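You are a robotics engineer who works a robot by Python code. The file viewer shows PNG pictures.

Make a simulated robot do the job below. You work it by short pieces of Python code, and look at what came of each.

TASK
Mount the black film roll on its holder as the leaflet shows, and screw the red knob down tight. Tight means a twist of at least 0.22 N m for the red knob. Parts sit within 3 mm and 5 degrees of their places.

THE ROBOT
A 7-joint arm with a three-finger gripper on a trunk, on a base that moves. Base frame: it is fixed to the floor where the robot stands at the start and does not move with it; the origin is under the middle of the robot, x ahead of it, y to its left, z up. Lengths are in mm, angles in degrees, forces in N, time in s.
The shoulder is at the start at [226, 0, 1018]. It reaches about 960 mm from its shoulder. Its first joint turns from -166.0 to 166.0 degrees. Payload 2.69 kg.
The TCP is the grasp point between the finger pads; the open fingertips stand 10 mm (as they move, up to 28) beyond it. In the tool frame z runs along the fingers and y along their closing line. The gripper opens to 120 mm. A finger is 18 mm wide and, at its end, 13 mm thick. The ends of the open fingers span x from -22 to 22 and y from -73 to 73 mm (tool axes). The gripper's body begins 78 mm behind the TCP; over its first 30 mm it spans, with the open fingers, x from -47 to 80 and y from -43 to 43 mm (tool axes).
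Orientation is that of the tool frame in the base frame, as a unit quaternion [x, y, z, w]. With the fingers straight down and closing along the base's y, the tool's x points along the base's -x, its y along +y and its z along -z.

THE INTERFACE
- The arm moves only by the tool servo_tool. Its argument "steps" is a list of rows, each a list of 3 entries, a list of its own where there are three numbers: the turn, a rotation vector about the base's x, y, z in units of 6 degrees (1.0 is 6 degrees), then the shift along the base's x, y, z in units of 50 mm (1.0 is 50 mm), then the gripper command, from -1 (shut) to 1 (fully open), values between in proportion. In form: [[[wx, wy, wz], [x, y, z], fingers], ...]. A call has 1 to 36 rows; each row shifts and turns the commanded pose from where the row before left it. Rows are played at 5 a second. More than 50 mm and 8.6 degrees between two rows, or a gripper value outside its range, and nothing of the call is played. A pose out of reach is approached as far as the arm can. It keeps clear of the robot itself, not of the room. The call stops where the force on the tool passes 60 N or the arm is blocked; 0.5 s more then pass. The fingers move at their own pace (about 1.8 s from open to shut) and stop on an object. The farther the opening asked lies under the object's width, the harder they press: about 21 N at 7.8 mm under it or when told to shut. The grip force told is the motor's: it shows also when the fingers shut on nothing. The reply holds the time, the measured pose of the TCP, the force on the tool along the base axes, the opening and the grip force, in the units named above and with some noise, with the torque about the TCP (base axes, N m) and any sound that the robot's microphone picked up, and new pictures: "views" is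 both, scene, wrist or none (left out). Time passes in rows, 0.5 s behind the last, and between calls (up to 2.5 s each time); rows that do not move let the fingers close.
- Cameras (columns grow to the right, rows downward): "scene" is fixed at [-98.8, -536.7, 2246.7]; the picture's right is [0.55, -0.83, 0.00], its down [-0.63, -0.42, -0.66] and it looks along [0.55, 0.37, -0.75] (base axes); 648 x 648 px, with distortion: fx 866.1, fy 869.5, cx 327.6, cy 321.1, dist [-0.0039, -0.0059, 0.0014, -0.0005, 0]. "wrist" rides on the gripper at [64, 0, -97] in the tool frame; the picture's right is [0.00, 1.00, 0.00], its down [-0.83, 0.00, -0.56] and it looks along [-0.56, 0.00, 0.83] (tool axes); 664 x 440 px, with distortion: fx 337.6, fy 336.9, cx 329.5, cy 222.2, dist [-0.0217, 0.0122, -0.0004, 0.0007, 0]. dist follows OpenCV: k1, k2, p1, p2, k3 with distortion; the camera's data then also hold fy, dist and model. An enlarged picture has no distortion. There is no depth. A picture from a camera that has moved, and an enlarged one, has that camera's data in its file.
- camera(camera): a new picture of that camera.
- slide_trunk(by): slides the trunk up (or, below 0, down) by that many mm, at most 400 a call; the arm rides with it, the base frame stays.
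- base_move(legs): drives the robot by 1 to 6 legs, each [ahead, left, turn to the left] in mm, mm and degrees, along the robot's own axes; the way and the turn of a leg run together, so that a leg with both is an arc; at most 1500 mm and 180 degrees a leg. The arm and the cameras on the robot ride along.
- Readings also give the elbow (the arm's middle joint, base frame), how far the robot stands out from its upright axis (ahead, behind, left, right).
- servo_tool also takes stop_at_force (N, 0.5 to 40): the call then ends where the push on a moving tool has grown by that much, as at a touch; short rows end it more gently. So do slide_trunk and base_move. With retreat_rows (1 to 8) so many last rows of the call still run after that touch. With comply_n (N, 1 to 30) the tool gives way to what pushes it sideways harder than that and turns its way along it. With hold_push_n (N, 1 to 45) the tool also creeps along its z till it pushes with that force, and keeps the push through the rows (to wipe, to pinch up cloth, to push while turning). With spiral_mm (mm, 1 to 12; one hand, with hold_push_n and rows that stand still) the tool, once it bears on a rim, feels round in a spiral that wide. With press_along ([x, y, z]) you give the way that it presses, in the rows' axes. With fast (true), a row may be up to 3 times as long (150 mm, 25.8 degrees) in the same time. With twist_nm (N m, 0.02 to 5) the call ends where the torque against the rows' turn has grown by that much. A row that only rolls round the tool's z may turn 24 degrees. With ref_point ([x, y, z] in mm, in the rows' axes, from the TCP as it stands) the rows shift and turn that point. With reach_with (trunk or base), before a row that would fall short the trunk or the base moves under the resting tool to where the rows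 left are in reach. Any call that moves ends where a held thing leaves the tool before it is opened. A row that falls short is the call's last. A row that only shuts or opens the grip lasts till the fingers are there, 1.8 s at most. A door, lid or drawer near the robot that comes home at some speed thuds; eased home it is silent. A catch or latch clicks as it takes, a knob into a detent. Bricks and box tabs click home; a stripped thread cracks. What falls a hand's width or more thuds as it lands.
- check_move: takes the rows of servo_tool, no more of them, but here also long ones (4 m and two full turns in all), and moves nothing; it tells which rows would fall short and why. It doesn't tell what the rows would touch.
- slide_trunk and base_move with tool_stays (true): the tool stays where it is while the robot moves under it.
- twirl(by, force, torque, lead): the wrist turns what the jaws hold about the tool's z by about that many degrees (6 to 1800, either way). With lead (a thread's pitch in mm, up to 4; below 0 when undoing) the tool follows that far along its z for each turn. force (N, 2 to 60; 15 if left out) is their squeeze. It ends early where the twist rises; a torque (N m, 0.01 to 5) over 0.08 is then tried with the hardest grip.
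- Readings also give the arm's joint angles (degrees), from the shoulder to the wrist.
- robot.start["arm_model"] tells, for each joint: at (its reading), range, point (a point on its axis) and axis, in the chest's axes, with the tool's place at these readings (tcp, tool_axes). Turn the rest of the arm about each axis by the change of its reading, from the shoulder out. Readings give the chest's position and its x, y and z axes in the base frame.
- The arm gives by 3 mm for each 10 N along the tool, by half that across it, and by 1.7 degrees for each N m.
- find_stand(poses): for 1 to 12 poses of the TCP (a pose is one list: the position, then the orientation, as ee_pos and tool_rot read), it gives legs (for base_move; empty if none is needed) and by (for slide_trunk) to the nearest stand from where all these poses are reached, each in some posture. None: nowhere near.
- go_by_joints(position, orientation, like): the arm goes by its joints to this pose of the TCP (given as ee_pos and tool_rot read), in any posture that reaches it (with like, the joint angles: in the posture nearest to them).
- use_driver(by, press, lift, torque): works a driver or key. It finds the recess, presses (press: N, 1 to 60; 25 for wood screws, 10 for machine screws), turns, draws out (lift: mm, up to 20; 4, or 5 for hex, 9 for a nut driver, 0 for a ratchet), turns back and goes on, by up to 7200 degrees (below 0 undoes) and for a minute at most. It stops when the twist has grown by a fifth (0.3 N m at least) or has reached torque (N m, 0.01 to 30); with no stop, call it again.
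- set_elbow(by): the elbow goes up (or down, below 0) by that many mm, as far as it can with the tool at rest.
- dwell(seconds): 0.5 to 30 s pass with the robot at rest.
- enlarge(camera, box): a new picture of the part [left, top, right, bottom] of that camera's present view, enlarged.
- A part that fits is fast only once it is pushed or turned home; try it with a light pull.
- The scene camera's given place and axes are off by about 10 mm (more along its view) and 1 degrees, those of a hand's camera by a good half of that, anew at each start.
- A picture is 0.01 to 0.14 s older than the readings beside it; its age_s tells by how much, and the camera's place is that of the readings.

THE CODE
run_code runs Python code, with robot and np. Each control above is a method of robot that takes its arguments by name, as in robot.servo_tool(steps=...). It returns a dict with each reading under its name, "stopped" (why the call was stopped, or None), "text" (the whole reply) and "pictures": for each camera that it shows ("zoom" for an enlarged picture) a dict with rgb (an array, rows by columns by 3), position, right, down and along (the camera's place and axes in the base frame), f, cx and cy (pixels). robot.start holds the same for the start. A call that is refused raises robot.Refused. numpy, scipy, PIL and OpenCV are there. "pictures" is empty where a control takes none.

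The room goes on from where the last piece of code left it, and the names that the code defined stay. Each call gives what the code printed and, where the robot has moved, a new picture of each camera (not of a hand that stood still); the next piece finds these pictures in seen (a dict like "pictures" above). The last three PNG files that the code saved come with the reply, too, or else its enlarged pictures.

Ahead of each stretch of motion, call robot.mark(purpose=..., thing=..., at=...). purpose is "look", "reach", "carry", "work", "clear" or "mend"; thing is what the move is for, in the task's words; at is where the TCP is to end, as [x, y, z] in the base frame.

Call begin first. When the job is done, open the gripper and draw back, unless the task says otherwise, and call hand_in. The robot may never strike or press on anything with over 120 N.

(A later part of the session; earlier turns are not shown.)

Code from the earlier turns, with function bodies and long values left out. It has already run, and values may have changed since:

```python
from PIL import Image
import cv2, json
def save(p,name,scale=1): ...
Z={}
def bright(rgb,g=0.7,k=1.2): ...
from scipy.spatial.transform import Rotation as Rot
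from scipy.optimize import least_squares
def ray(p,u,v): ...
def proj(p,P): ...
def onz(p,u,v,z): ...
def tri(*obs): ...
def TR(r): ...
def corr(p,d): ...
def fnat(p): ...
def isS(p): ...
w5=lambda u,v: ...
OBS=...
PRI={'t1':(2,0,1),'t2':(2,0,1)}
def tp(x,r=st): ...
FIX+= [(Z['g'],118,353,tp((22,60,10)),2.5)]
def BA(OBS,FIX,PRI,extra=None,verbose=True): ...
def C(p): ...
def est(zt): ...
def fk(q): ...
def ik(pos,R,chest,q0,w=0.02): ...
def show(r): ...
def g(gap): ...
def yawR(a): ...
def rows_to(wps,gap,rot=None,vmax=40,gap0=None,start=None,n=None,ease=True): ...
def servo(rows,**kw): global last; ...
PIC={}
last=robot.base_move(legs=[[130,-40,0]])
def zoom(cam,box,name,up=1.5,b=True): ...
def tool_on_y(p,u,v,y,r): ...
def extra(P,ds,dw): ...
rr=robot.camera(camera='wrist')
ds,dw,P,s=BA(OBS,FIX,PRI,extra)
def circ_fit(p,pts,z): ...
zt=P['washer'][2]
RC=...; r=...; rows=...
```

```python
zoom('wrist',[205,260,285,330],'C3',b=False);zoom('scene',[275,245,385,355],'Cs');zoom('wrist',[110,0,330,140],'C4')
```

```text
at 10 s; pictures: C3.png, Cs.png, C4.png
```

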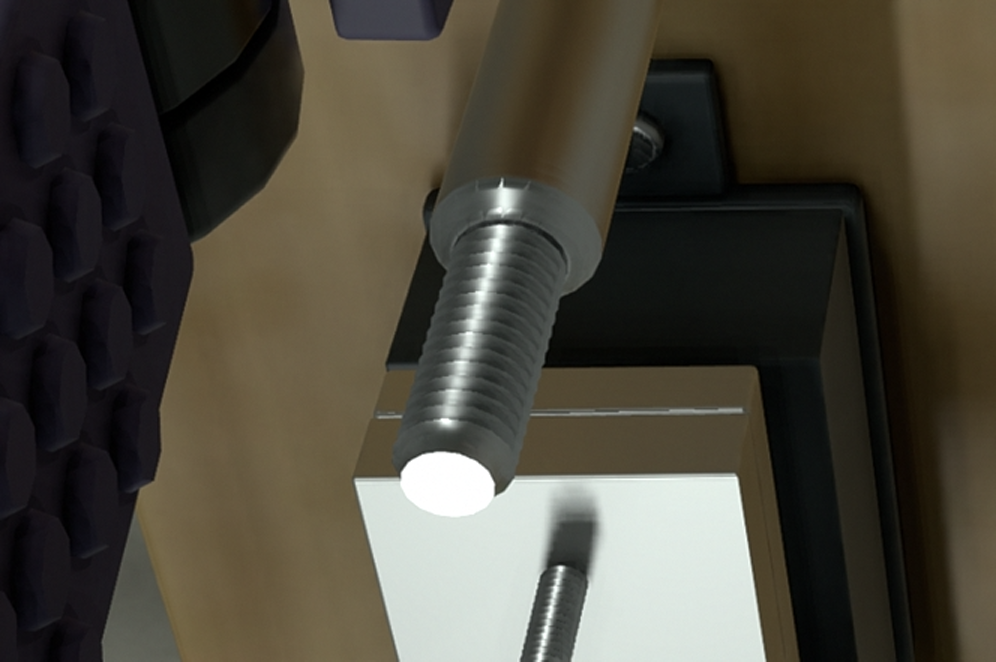

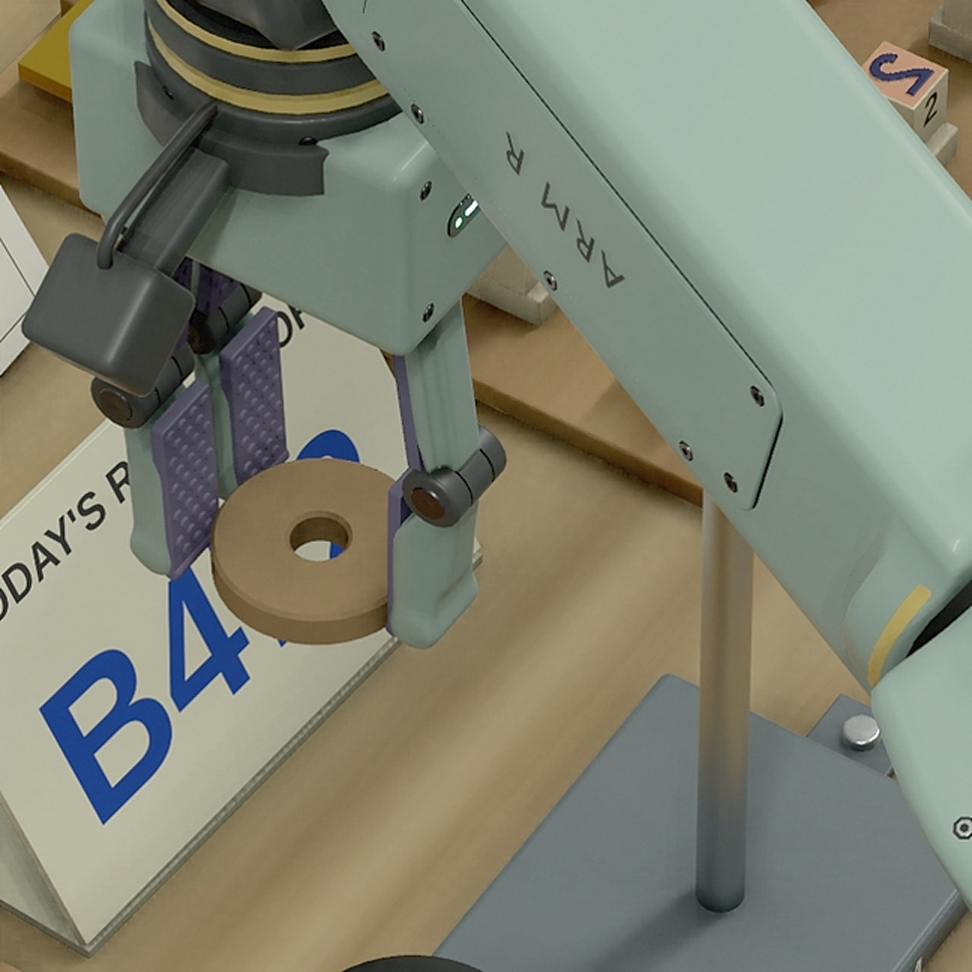

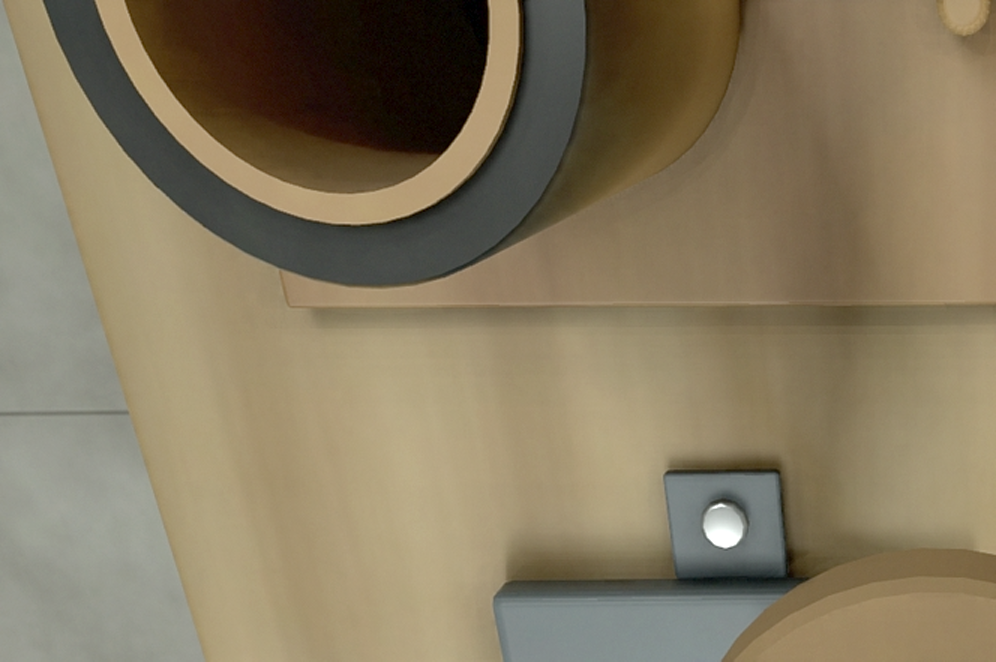

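```python
def vkey(p): return tuple(np.round(p['position'],1))
VD={}
def Cc(p,ds,dw,VD):
    if isS(p): return corr(p,ds)
    q=corr(p,dw);k=vkey(p)
    if k in VD:
        v=VD[k];Rn=Rot.from_rotvec(np.radians(v[3:])).as_matrix()
        q['position']=q['position']+v[:3]
        for a in('right','down','along'): q[a]=Rn@q[a]
    return q
def C(p): return Cc(p,ds,dw,VD)
def BA2(extra2=None,verbose=True):
    names=list(OBS);P0=[P[n] if n in P else tri(*[(C(p),u,v) for p,u,v in OBS[n]])[0] for n in names]
    pics={id(p):p for n in names for p,u,v in OBS[n]}
    keys=sorted({vkey(p) for p in pics.values() if not isS(p)});nk=len(keys)
    def unpack(x): return x[:6],x[6:12],dict(zip(keys,x[12:12+6*nk].reshape(-1,6))),dict(zip(names,x[12+6*nk:].reshape(-1,3)))
    def res(x):
        ds,dw,V,PP=unpack(x);out=[ds[:3]/np.array([10,10,20]),ds[3:]/1.0,dw[:3]/np.array([5,5,8]),dw[3:]/0.6]
        for v in V.values(): out.append(v/np.array([.5,.5,.5,.15,.15,.15]))
        Q={i:Cc(p,ds,dw,V) for i,p in pics.items()}
        for n in names:
            X=PP[n]
            for p,u,v in OBS[n]:
                sg=max(1.0,0.35*p['f']/fnat(p));out.append((proj(Q[id(p)],X)[0]-[u,v])/sg)
            if n in PRI: a,val,s=PRI[n];out.append([(X[a]-val)/s])
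        for p,u,v,X,s in FIX:
            q=corr(p,ds if isS(p) else dw);dist=(X-q['position'])@q['along']
            out.append((proj(q,X)[0]-[u,v])*dist/p['f']/s)
        out.append(extra(PP,ds,dw))
        if extra2: out.append(extra2(PP,ds,dw,V))
        return np.concatenate(out)
    s=least_squares(res,np.r_[ds,dw,np.zeros(6*nk),np.ravel(P0)],loss='soft_l1',f_scale=2.0)
    a,b,V,PP=unpack(s.x);Cv=np.sqrt(np.diag(np.linalg.inv(s.jac.T@s.jac)))
    if verbose:
        with np.printoptions(precision=2):
            print('cost',2*s.cost,len(s.fun)-len(s.x),'ds',a,'dw',b,'sd',Cv[6:12])
            for k,v in V.items(): print([float(a) for a in k],v)
        for i,n in enumerate(names): print(n,PP[n],Cv[12+6*nk+3*i:15+6*nk+3*i])
    return a,b,V,PP
OBS['tip']=[(Z['C3'],447.5,484),(Z['holder'],338,121)]
OBS['held']=[(Z['C1'],453,263),(Z['Cs'],321,536)]
OBS['bolt'].append((Z['C4'],724,526));OBS['bolt2'].append((Z['C2'],661,132))
OBS['bcorner'].append((Z['C4'],288,306));OBS['peg'].append((Z['C4'],965,10))
OBS['postb'].append((Z['Cs'],720,893))
def extra2(PP,ds,dw,V):
    p0,R0=TR(RC);h=R0.T@(PP['held']-p0)
    return np.r_[(PP['tip']-PP['postb'])[:2]/0.3,((PP['bolt']+PP['bolt2'])/2-PP['postb'])[:2]/0.5,(PP['bolt'][2]-PP['bolt2'][2])/0.3,h[1]/0.8]
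ds,dw,VD,P=BA2(extra2)
def in_tool(p,u,v,zt,r):
    p0,R0=TR(r);o,d=ray(corr(p,dw),u,v);o=R0.T@(o-p0);d=R0.T@d;return o+d*(zt-o[2])/d[2]
def circ_tool(p,pts,zt,r):
    X=np.array([in_tool(p,u,v,zt,r)[:2] for u,v in pts]);s=least_squares(lambda c:np.linalg.norm(X-c[:2],axis=1)-c[2],np.r_[X.mean(0),10]);return s.x
for zt in (18,20,22): print(zt,circ_tool(Z['C1'],[(453,57),(251,240),(657,240),(453,426)],zt+1,RC),circ_tool(Z['C1'],[(453,205),(390,262),(516,262),(453,320)],zt,RC))
```

```text
cost 41.71474638099423 70 ds [  2.49   0.14 -15.53  -0.69  -0.38   0.65] dw [ 3.65  4.39 -3.88  0.53  0.43  0.44] sd [0.49 0.68 1.02 0.18 0.16 0.14]
[409.4, -197.0, 1096.9] [ 0.18  0.06 -0.11 -0.04 -0.11 -0.07]
[591.1, 8.8, 1099.9] [-0.04  0.05  0.18  0.05 -0.    0.06]
[678.9, 187.2, 982.0] [ 0.32  0.31 -0.23  0.07 -0.01 -0.02]
[679.7, 192.0, 932.2] [-0.04 -0.2  -0.2  -0.03  0.1  -0.09]
[736.0, 110.2, 1115.7] [-0.48 -0.16  0.37 -0.02  0.07  0.11]
bolt [825.   60.7 804.7] [0.9 0.7 1.5]
bcorner [782.9 -17.9 806.2] [0.9 0.7 1.4]
washer [742.2 191.5 817.3] [0.9 0.5 1.9]
sign [803.1 259.9 803.4] [1.8 1.7 2.4]
t1 [ 967.4 -263.2    0. ] [3.7 3.1 1. ]
t2 [1467.4 -259.2   -0. ] [5.1 3.5 1. ]
red [644.1   9.9 828.3] [0.9 0.7 2.4]
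blue [625.7  82.4 842.6] [0.8 0.9 2.7]
orange [659.7 177.6 842. ] [1.2 1.9 3.3]
roll [734.6  43.9 930. ] [2.2 0.7 2.9]
postb [891.9  61.1 811. ] [1.1 0.7 1.6]
bolt2 [958.5  61.5 804.7] [1.4 0.9 1.5]
peg [735.5 111.5 821.1] [0.8 0.6 1.5]
signf [799.9 184.7 801.7] [1.4 0.5 2. ]
tip [891.9  61.2 982.1] [1.1 0.7 1.3]
held [799.1 109.7 999.6] [1.2 0.4 2.1]
18 [ 1.4  0.3 23.4] [1.3 0.1 7.3]
20 [ 0.4  0.2 23.8] [0.3 0.  7.4]
22 [-0.6  0.2 24.2] [-0.8 -0.   7.5]
at 10 s; pictures: none, as the robot has not moved
```

```python
POST=np.array([891.9,61.2])
rows=rows_to([[850,80,1027],[886,63,1025],[892.2,61.1,1016]],38,rot=yawR(0),vmax=28)
print(robot.check_move(steps=rows)['text'])
r=servo(rows+[[[0,0,0],[0,0,0],g(38)]],views='both');RD_=r
zoom('wrist',[250,120,390,240],'D1');zoom('scene',[315,245,405,335],'Ds')
print(proj(C(Z['D1']),P['tip']),proj(C(Z['Ds']),P['tip']))
```

```text
every row is in reach
{'stopped': None, 'clock': 11.3, 'ee_pos': [893.5, 62.3, 1015.3], 'tool_rot': [-0.002, 1.0, 0.004, 0.001], 'wrist_force': [0.0, -0.3, -0.4], 'moment': [0.03, -0.02, -0.01], 'finger_gap': 46.4, 'grip_force': 17.3, 'joint angles': [32.8, 108.9, -76.1, 81.1, -72.7, 105.6, -127.1]}
[[486.8 274.7]] [[460.2 509.6]]
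at 11 s; pictures: scene, wrist, D1.png, Ds.png
```

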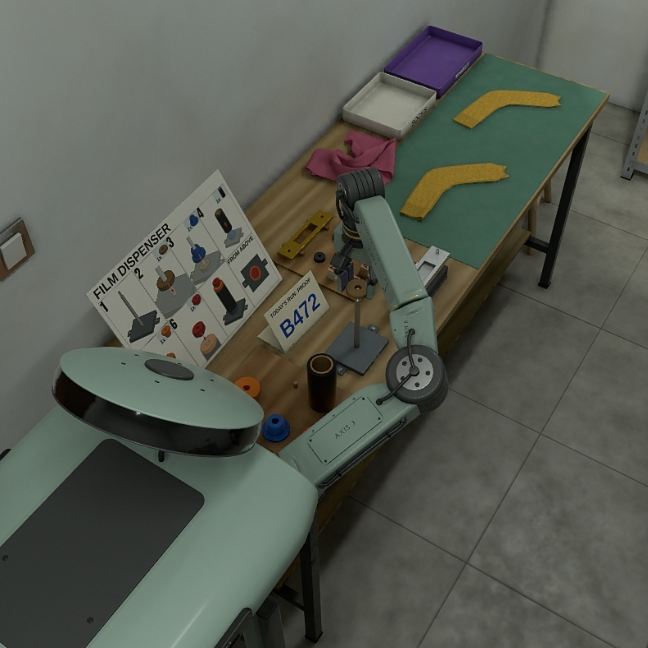

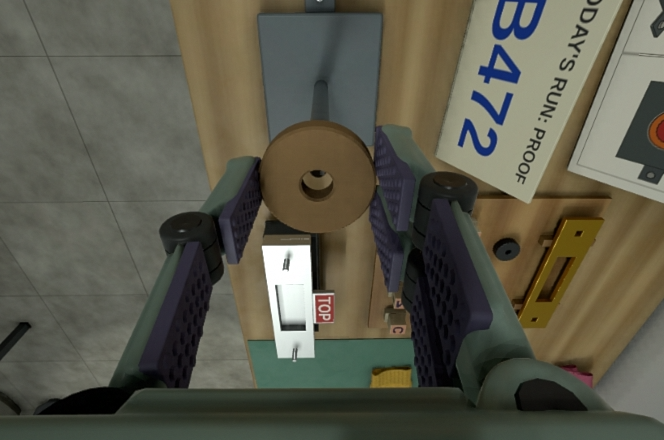

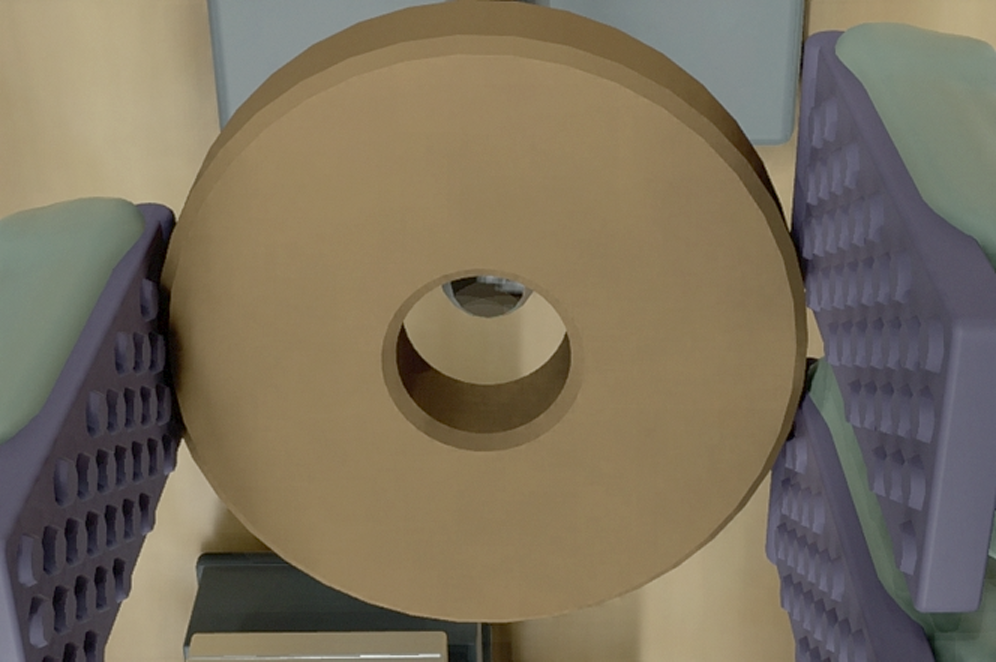

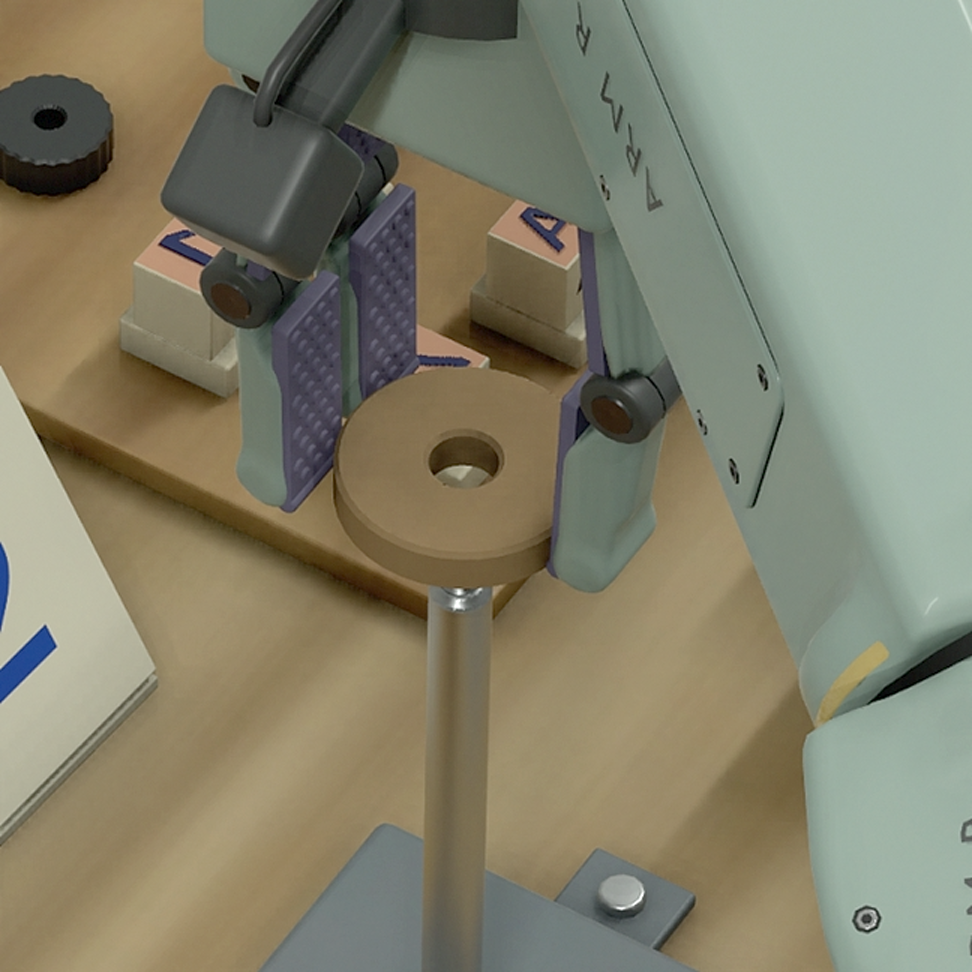

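```python
G=g(38)
def vrows(dz,n,G,dxy=(0,0)):
    rows=[[[0,0,0],[0,0,dz/n/50],G] for i in range(n)]
    rows[0][1][0]=dxy[0]/50;rows[0][1][1]=dxy[1]/50
    return rows
r=servo(vrows(-40,8,G,(-1.1,0)),stop_at_force=8,views='wrist')
print(r['text'])
```

```text
{'stopped': "stopped in row 8: the force on the tool changed by as much as was asked; the commanded pose now lies on the row's line, as far along as the tool got", 'clock': 13.3, 'ee_pos': [891.4, 61.3, 988.7], 'tool_rot': [-0.002, 1.0, 0.004, 0.002], 'wrist_force': [2.2, -0.2, 0.5], 'moment': [-0.03, -0.05, 0.02], 'finger_gap': 46.4, 'grip_force': 17.7, 'joint angles': [33.8, 106.8, -77.4, 84.1, -74.1, 103.4, -126.0]}
clock: 13.3
ee_pos: [891.4, 61.3, 988.7]
tool_rot: [-0.002, 1.0, 0.004, 0.002]
wrist_force: [2.2, -0.2, 0.5]
moment: [-0.03, -0.05, 0.02]
finger_gap: 46.4
grip_force: 17.7
joint angles: [33.8, 106.8, -77.4, 84.1, -74.1, 103.4, -126.0]
elbow: [660.7, -200.2, 1130.4]
joints allow a turn about the tool's z of: [300.0, -40.0]
trunk travel left (down, up): [-595.0, 18.0]
robot x, y, heading: [130.1, -41.0, 0.1]
stands out: [812.0, 306.0, 306.0, 306.0]
chest position: [256.5, -39.1, 1017.6]
chest axes: [[1.0, -0.0001, 0.0], [0.0001, 1.0, 0.0], [0.0, 0.0, 1.0]]
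stopped in row 8: the force on the tool changed by as much as was asked; the commanded pose now lies on the row's line, as far along as the tool got
at 13 s; pictures: scene, wrist
```

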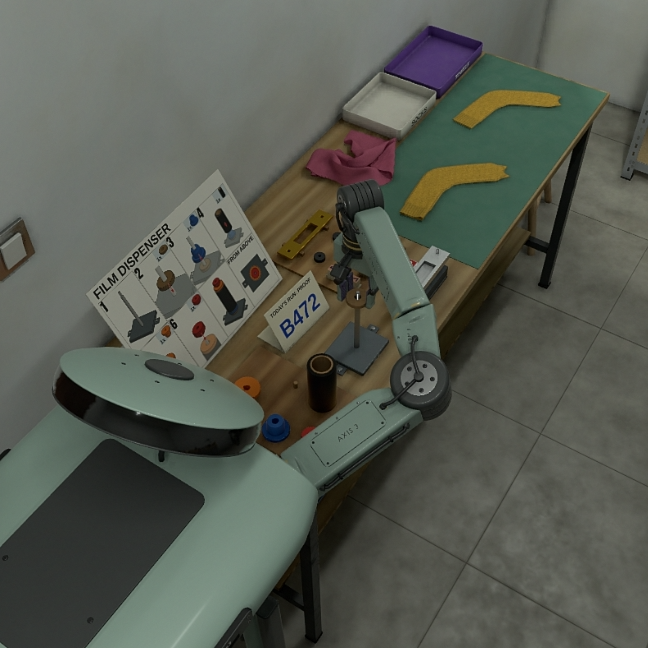

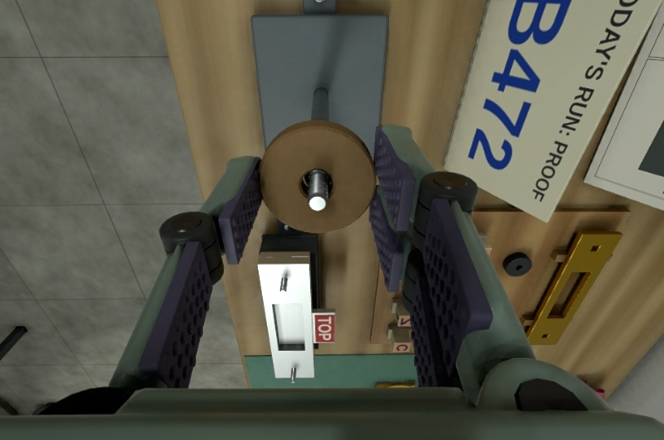

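```python
RE=last
zoom('wrist',[275,150,365,220],'E1',b=False);zoom('scene',[330,270,385,325],'Es')
print(proj(C(Z['E1']),P['tip']))
```

```text
[[459.3 512. ]]
at 13 s; pictures: E1.png, Es.png
```

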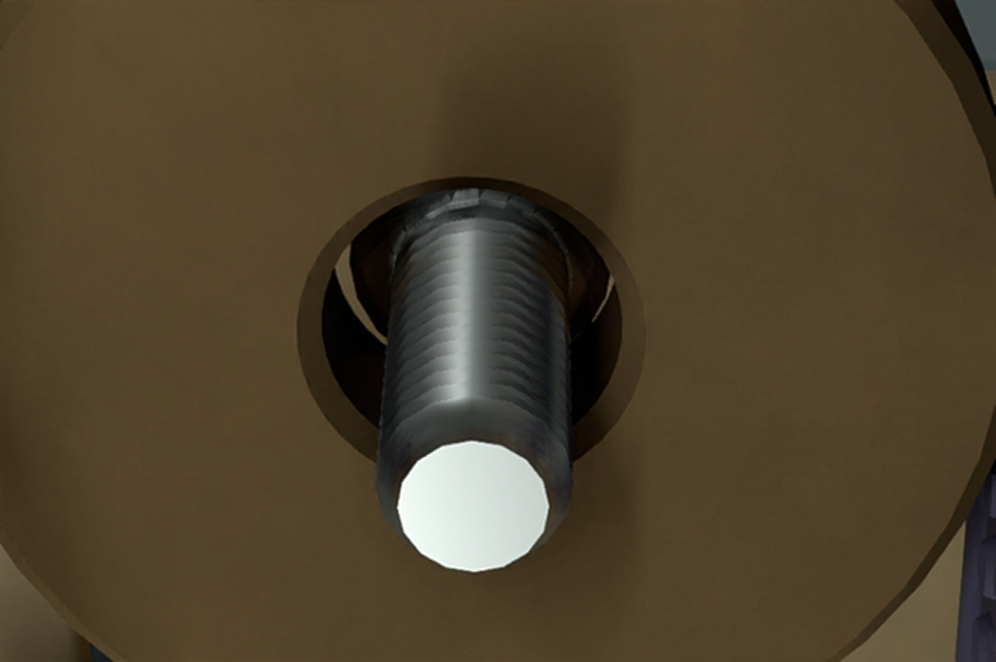

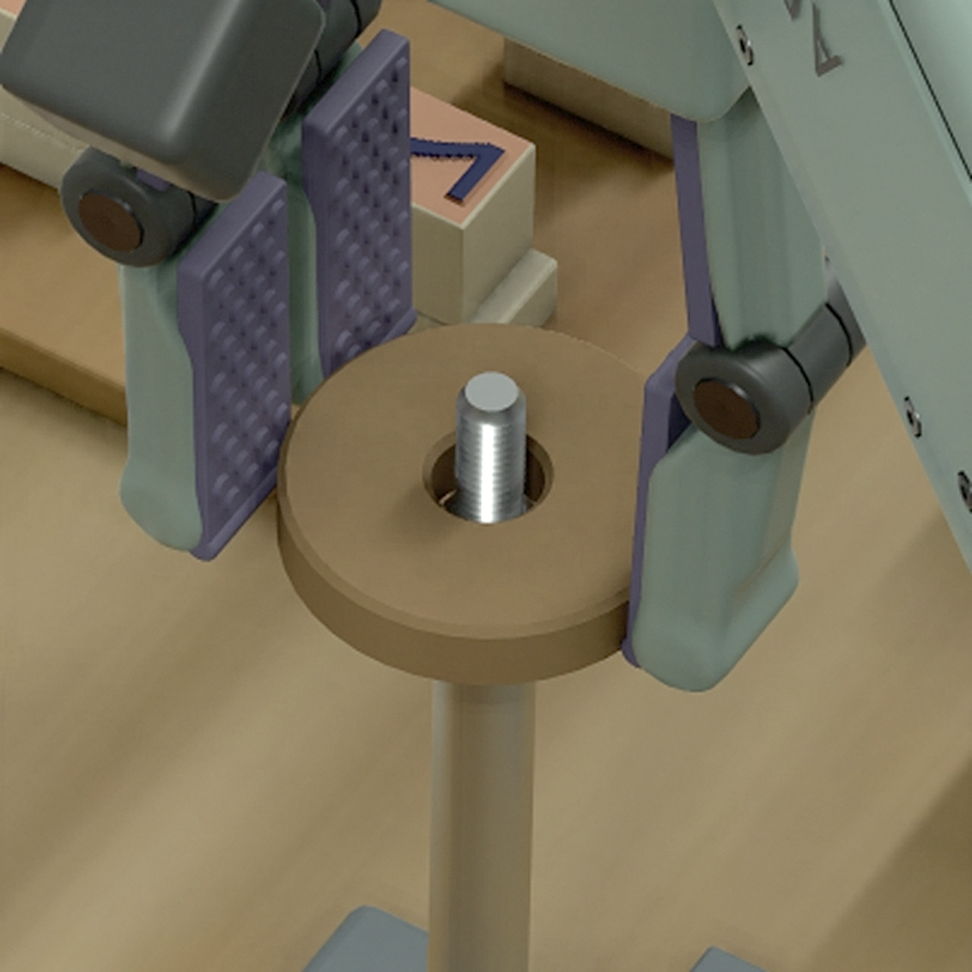

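```python
rows=[[[0,0,0],[0.7/50,0.2/50,0],G]]+vrows(-80,10,G)
try:
    r=servo(rows,stop_at_force=12,comply_n=3,views='both')
except robot.Refused as e: print(e)
print(r['text'])
```

```text
{'stopped': "stopped in row 3: the force on the tool changed by as much as was asked; the commanded pose now lies on the row's line, as far along as the tool got", 'clock': 14.5, 'ee_pos': [891.4, 62.4, 987.8], 'tool_rot': [0.0, 1.0, 0.004, 0.006], 'wrist_force': [0.0, -0.6, 0.8], 'moment': [0.01, 0.0, -0.01], 'finger_gap': 46.4, 'grip_force': 17.3, 'joint angles': [34.0, 106.7, -77.3, 84.6, -74.4, 102.9, -125.8]}
clock: 14.5
ee_pos: [891.4, 62.4, 987.8]
tool_rot: [0.0, 1.0, 0.004, 0.006]
wrist_force: [0.0, -0.6, 0.8]
moment: [0.01, 0.0, -0.01]
finger_gap: 46.4
grip_force: 17.3
joint angles: [34.0, 106.7, -77.3, 84.6, -74.4, 102.9, -125.8]
elbow: [660.9, -203.7, 1129.3]
joints allow a turn about the tool's z of: [300.0, -40.0]
trunk travel left (down, up): [-595.0, 18.0]
robot x, y, heading: [130.0, -41.0, 0.1]
stands out: [810.0, 306.0, 306.0, 306.0]
chest position: [256.0, -39.1, 1017.5]
chest axes: [[1.0, 0.0001, 0.0006], [-0.0001, 1.0, 0.0001], [-0.0006, -0.0001, 1.0]]
stopped in row 3: the force on the tool changed by as much as was asked; the commanded pose now lies on the row's line, as far along as the tool got
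at 15 s; pictures: scene, wrist
```

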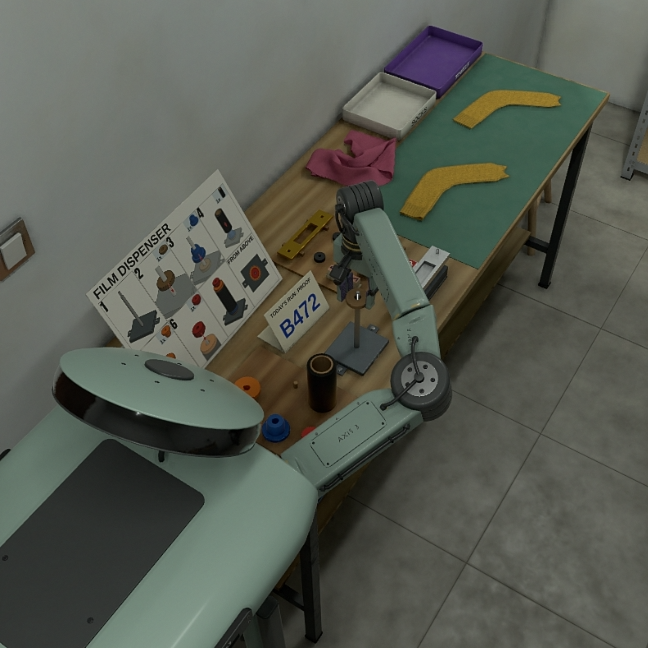

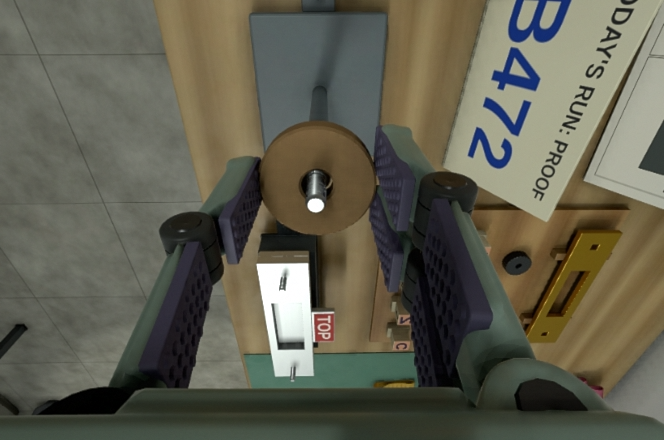

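```python
RF=last
zoom('wrist',[275,150,365,220],'F1');zoom('scene',[330,270,385,325],'Fs');zoom('wrist',[200,110,460,300],'F2')
```

```text
at 15 s; pictures: F1.png, Fs.png, F2.png
```

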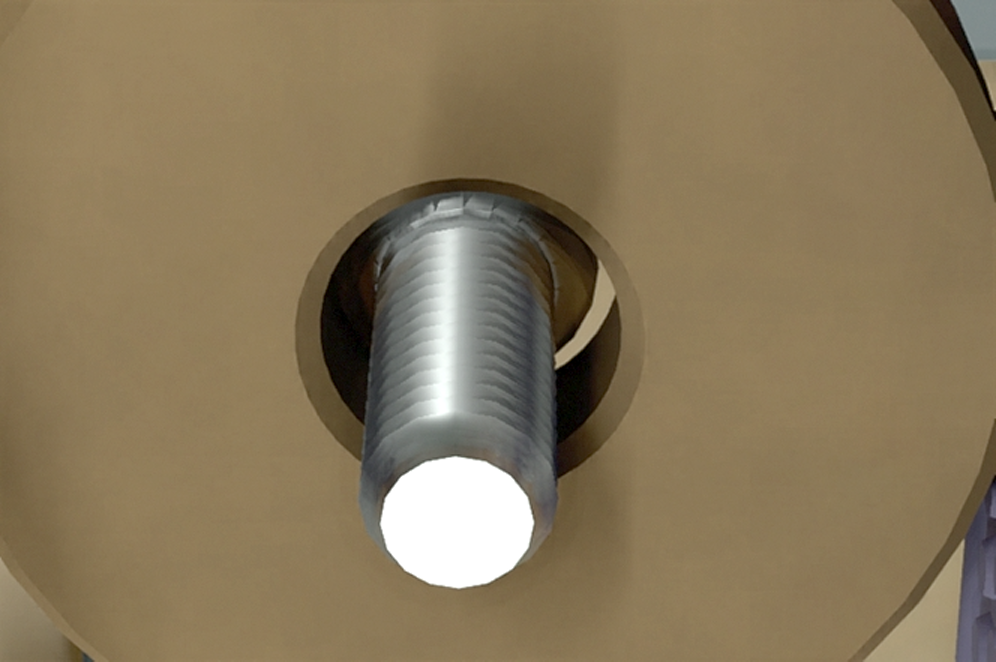

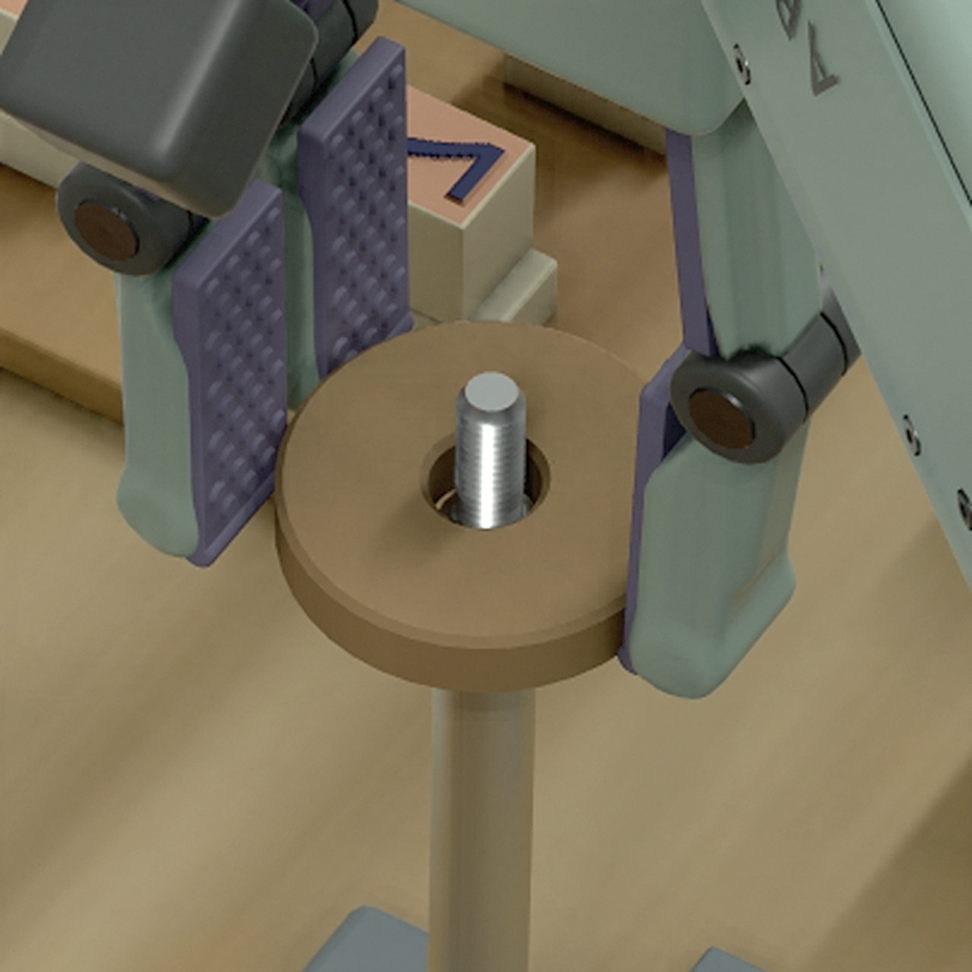

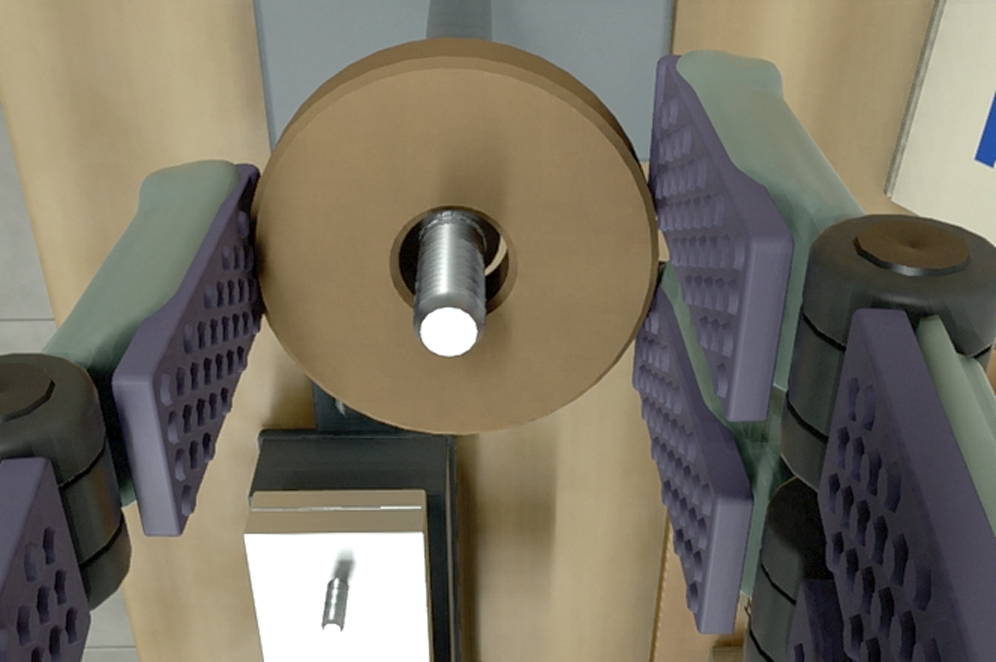

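```python
r=servo([[[-0.46/6,2.8/6,0],[0,-0.4/50,0.5/50],G],[[0,0,0],[0,0,0],G]],ref_point=[0,0,-25],views='none')
zoom('wrist',[275,150,365,220],'G1')
r=servo([[[0,0,0],[0,0,0],G]]*5,hold_push_n=6,spiral_mm=1.5,press_along=[0,0,-1],views='both')
print(r['text'])
```

```text
{'stopped': None, 'clock': 15.1, 'ee_pos': [893.6, 61.5, 987.8], 'tool_rot': [-0.001, 1.0, 0.002, -0.02], 'wrist_force': [1.2, -0.8, 0.5], 'moment': [-0.01, 0.04, 0.02], 'finger_gap': 46.4, 'grip_force': 17.5, 'joint angles': [32.4, 106.6, -77.9, 81.3, -72.9, 105.2, -127.0]}
{'stopped': None, 'clock': 27.3, 'ee_pos': [893.9, 62.0, 908.5], 'tool_rot': [-0.001, 1.0, 0.002, -0.019], 'wrist_force': [-0.3, 0.8, 0.7], 'moment': [0.02, 0.0, 0.01], 'finger_gap': 46.4, 'grip_force': 17.7, 'joint angles': [34.1, 100.6, -82.6, 87.3, -77.7, 98.9, -125.3]}
clock: 27.3
ee_pos: [893.9, 62.0, 908.5]
tool_rot: [-0.001, 1.0, 0.002, -0.019]
wrist_force: [-0.3, 0.8, 0.7]
mean force: [-0.04, -0.03, -0.15]
moment: [0.02, 0.0, 0.01]
finger_gap: 46.4
grip_force: 17.7
joint angles: [34.1, 100.6, -82.6, 87.3, -77.7, 98.9, -125.3]
elbow: [668.7, -207.3, 1090.2]
joints allow a turn about the tool's z of: [300.0, -40.0]
trunk travel left (down, up): [-595.0, 18.0]
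robot x, y, heading: [130.1, -41.0, 0.1]
stands out: [824.0, 306.0, 306.0, 306.0]
chest position: [256.5, -39.1, 1017.7]
chest axes: [[1.0, 0.0, 0.0], [0.0, 1.0, 0.0], [0.0, 0.0, 1.0]]
at 27 s; pictures: scene, wrist, G1.png
```

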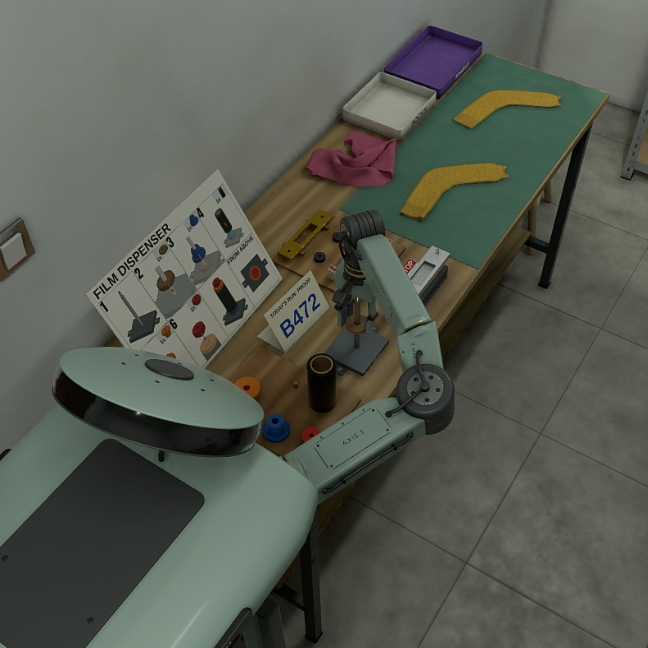

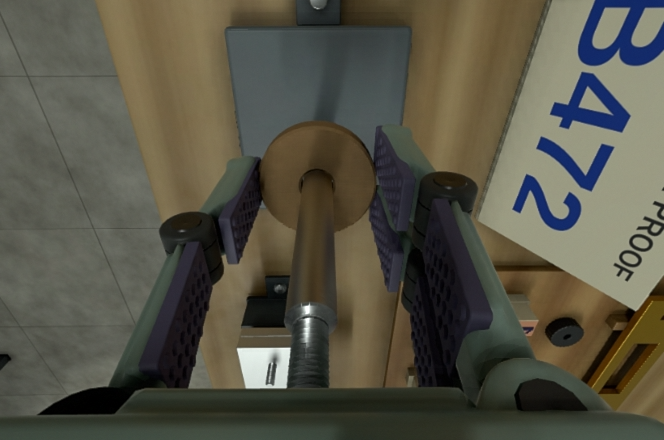

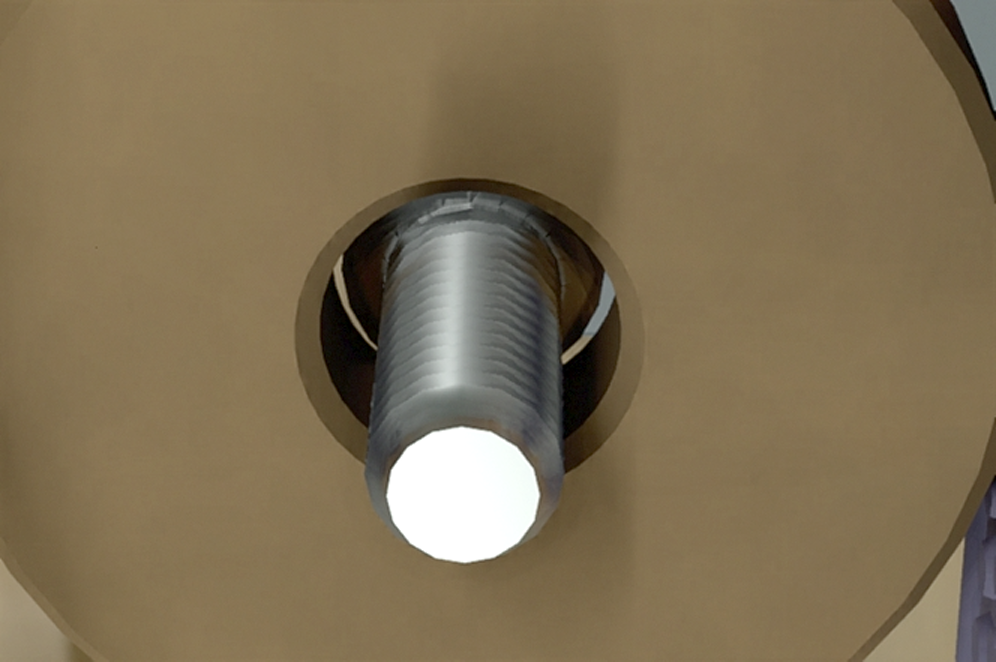

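```python
def outline(p,c,prof,name=None,color=(255,255,0),img=None):
    im=(p['rgb'] if img is None else img).copy();t=np.linspace(0,2*np.pi,90)
    for z,rad in prof:
        uv=proj(C(p),np.c_[c[0]+rad*np.cos(t),c[1]+rad*np.sin(t),np.full(len(t),z)])
        for u,v in uv[::1]: cv2.circle(im,(int(round(u)),int(round(v))),1,color,-1)
    if name: Image.fromarray(im).save(name+'.png')
    return im
b=P['blue'];print(b)
prof=[(b[2],15.5),(b[2]-11,18.5),(b[2]-26,18.5),(b[2]-27,28),(b[2]-35,28)]
outline(Z['A1'],b,prof,'o1')
im=outline(Z['b'],b,prof,img=bright(Z['b']['rgb']))
k=P['red'];im=outline(Z['b'],k,[(k[2]-1,19.5),(k[2]-14,19.5),(806.5,11)],img=im)
Image.fromarray(im).resize((1100,1100),Image.LANCZOS).save('o2.png')
o=P['orange'];im=outline(Z['a'],o,[(o[2]-1,28),(o[2]-9,28),(o[2]-24,18.5),(o[2]-35,15.5)],img=bright(Z['a']['rgb']))
w=P['washer'];im=outline(Z['a'],w,[(w[2]-1,24),(w[2]-10,24)],img=im)
Image.fromarray(im).resize((1100,1100),Image.LANCZOS).save('o3.png')
```

```text
[625.7  82.4 842.6]
at 27 s; pictures: o1.png, o2.png, o3.png
```

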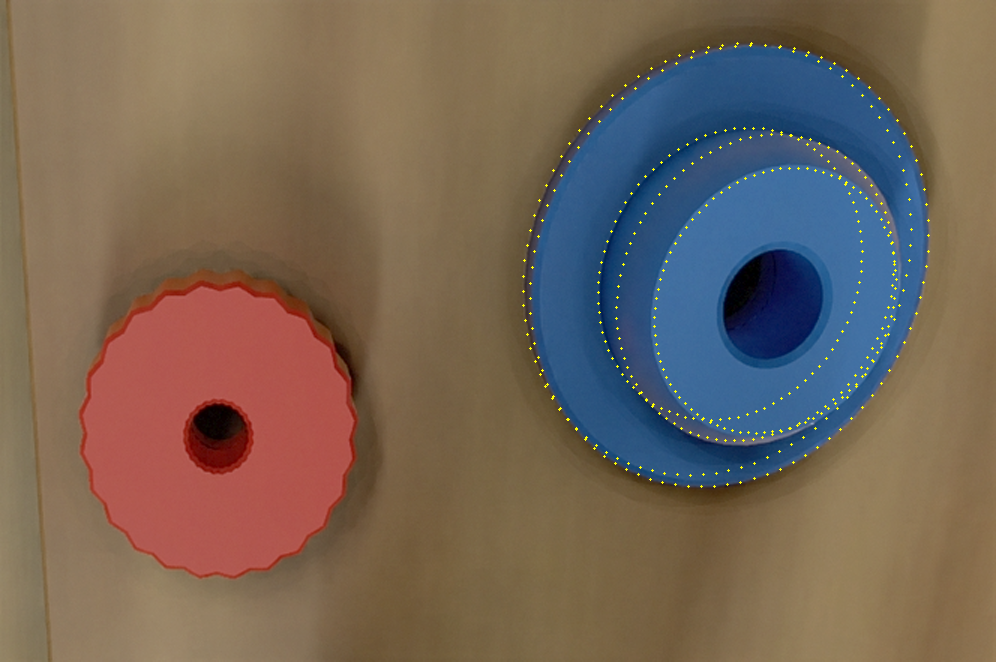

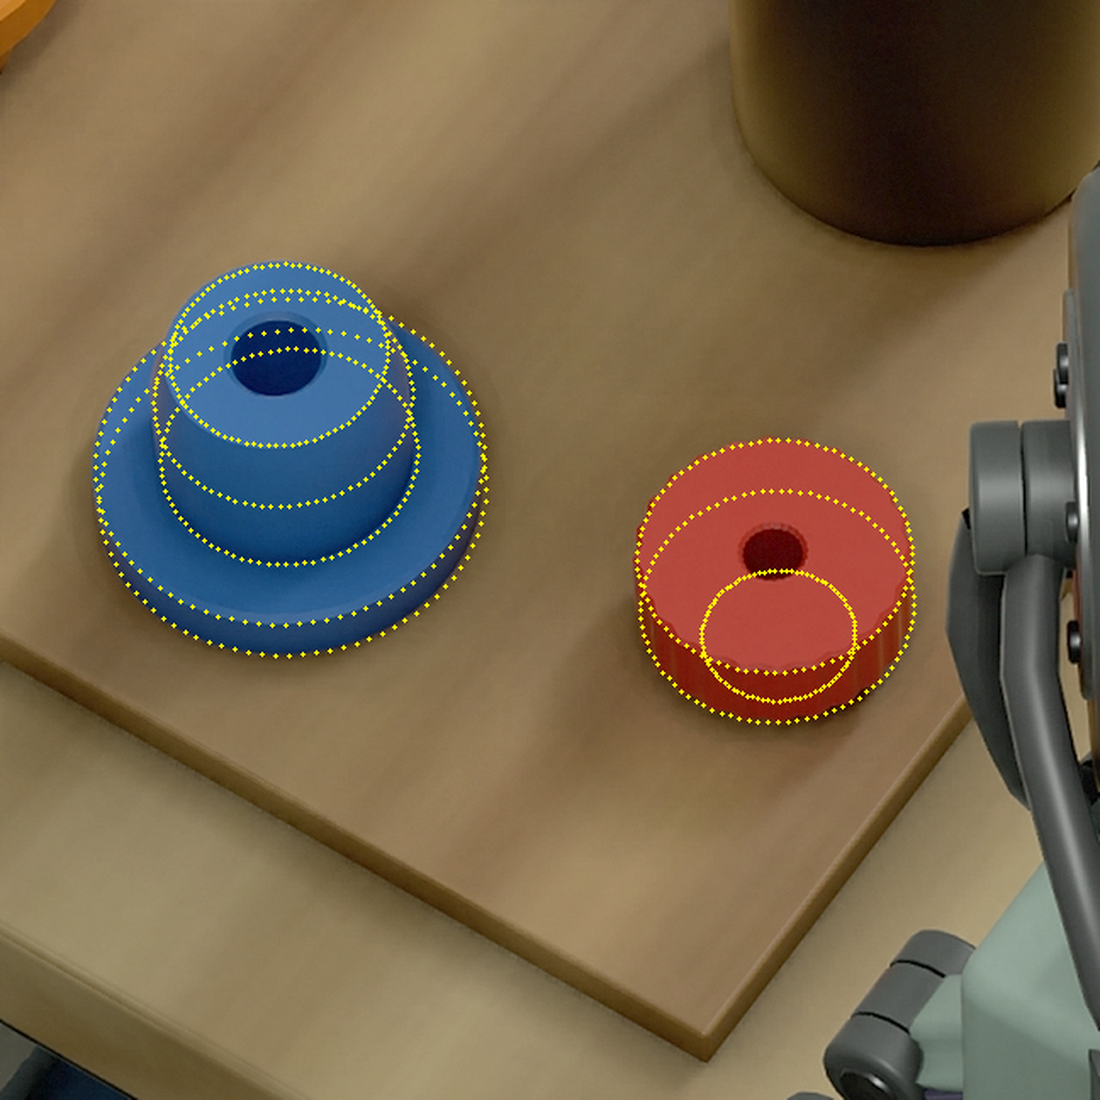

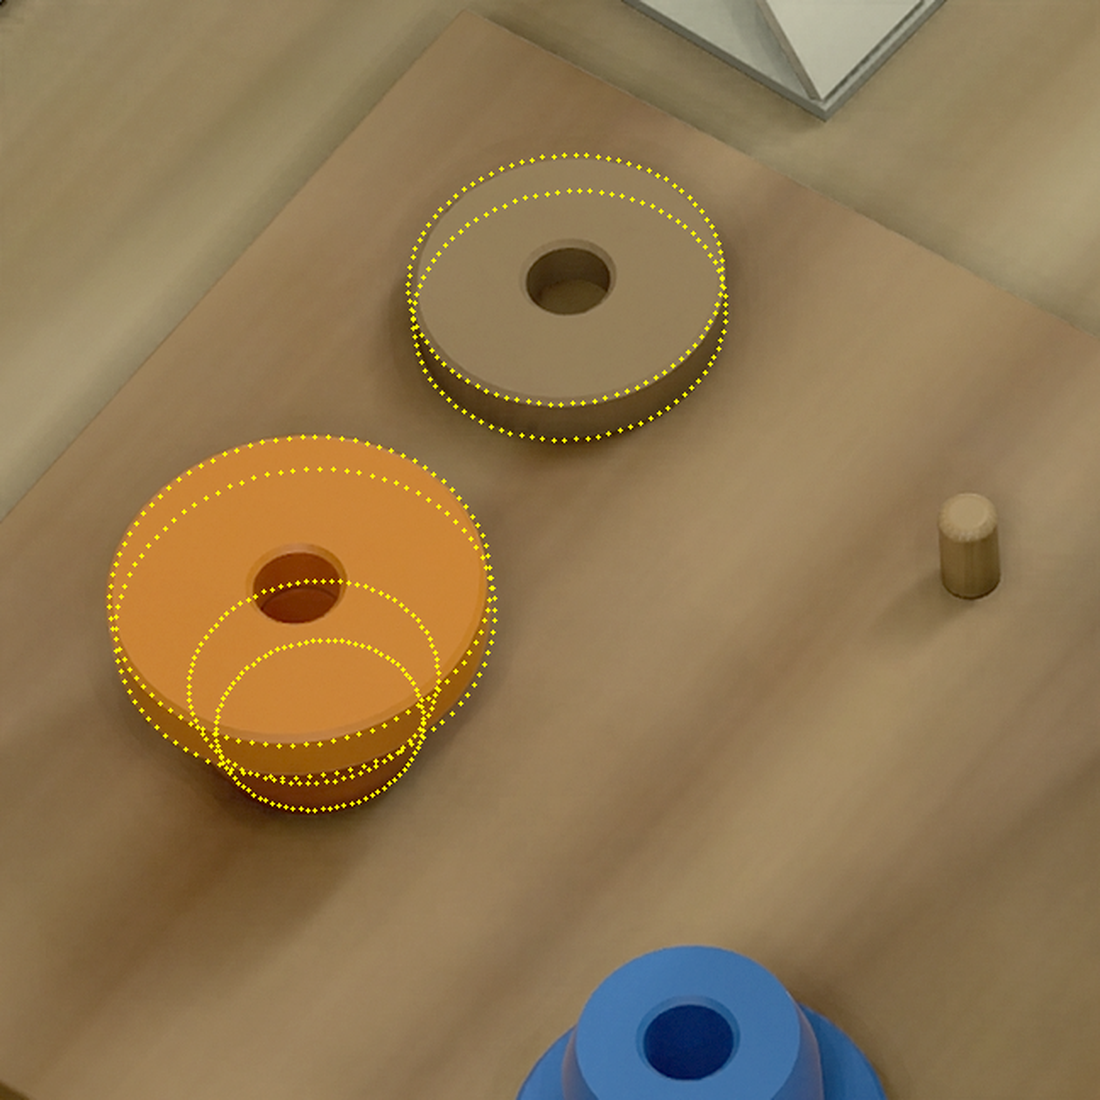

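```python
POST=np.array([892.6,61.9])
robot.mark(purpose='clear',thing='brown washer',at=[850,65,965])
r=servo([[[0,0,0],[0,0,0],g(57)]],views='wrist');print(r['text']);save(r['pictures']['wrist'],'rel.png')
robot.mark(purpose='reach',thing='blue cone',at=[625.7,82.4,847])
rows=rows_to([[880,62,935],[835,66,985],[740,76,1000],[650,82,965],[626,82.4,895]],57,rot=yawR(0))
print(robot.check_move(steps=rows)['text'])
r=servo(rows,views='both');RH=r
zoom('wrist',[220,60,430,260],'H1');zoom('scene',[315,280,405,380],'Hs')
print(proj(C(Z['H1']),P['blue']))
```

```text
{'stopped': None, 'clock': 27.9, 'ee_pos': [893.9, 62.1, 908.5], 'tool_rot': [-0.001, 1.0, 0.002, -0.019], 'wrist_force': [0.0, -0.2, 0.4], 'moment': [0.03, 0.02, 0.01], 'finger_gap': 56.8, 'grip_force': 0.0, 'joint angles': [34.1, 100.6, -82.6, 87.3, -77.7, 98.9, -125.3]}
clock: 27.9
ee_pos: [893.9, 62.1, 908.5]
tool_rot: [-0.001, 1.0, 0.002, -0.019]
wrist_force: [0.0, -0.2, 0.4]
mean force: [-0.22, -0.33, -0.05]
moment: [0.03, 0.02, 0.01]
finger_gap: 56.8
grip_force: 0.0
joint angles: [34.1, 100.6, -82.6, 87.3, -77.7, 98.9, -125.3]
elbow: [668.7, -207.3, 1090.2]
joints allow a turn about the tool's z of: [300.0, -40.0]
trunk travel left (down, up): [-595.0, 18.0]
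robot x, y, heading: [130.1, -41.0, 0.1]
stands out: [824.0, 306.0, 306.0, 306.0]
chest position: [256.5, -39.1, 1017.7]
chest axes: [[1.0, 0.0, 0.0], [0.0, 1.0, 0.0], [0.0, 0.0, 1.0]]
every row is in reach
{'stopped': None, 'clock': 30.6, 'ee_pos': [626.0, 82.2, 896.7], 'tool_rot': [-0.002, 1.0, -0.004, -0.001], 'wrist_force': [-0.2, -0.6, -0.1], 'moment': [0.01, -0.01, 0.01], 'finger_gap': 56.8, 'grip_force': 0.2, 'joint angles': [48.6, 104.2, -72.6, 139.1, -67.5, 90.7, -87.4]}
[[492.5 315.9]]
at 31 s; pictures: scene, wrist, rel.png, H1.png, Hs.png
```

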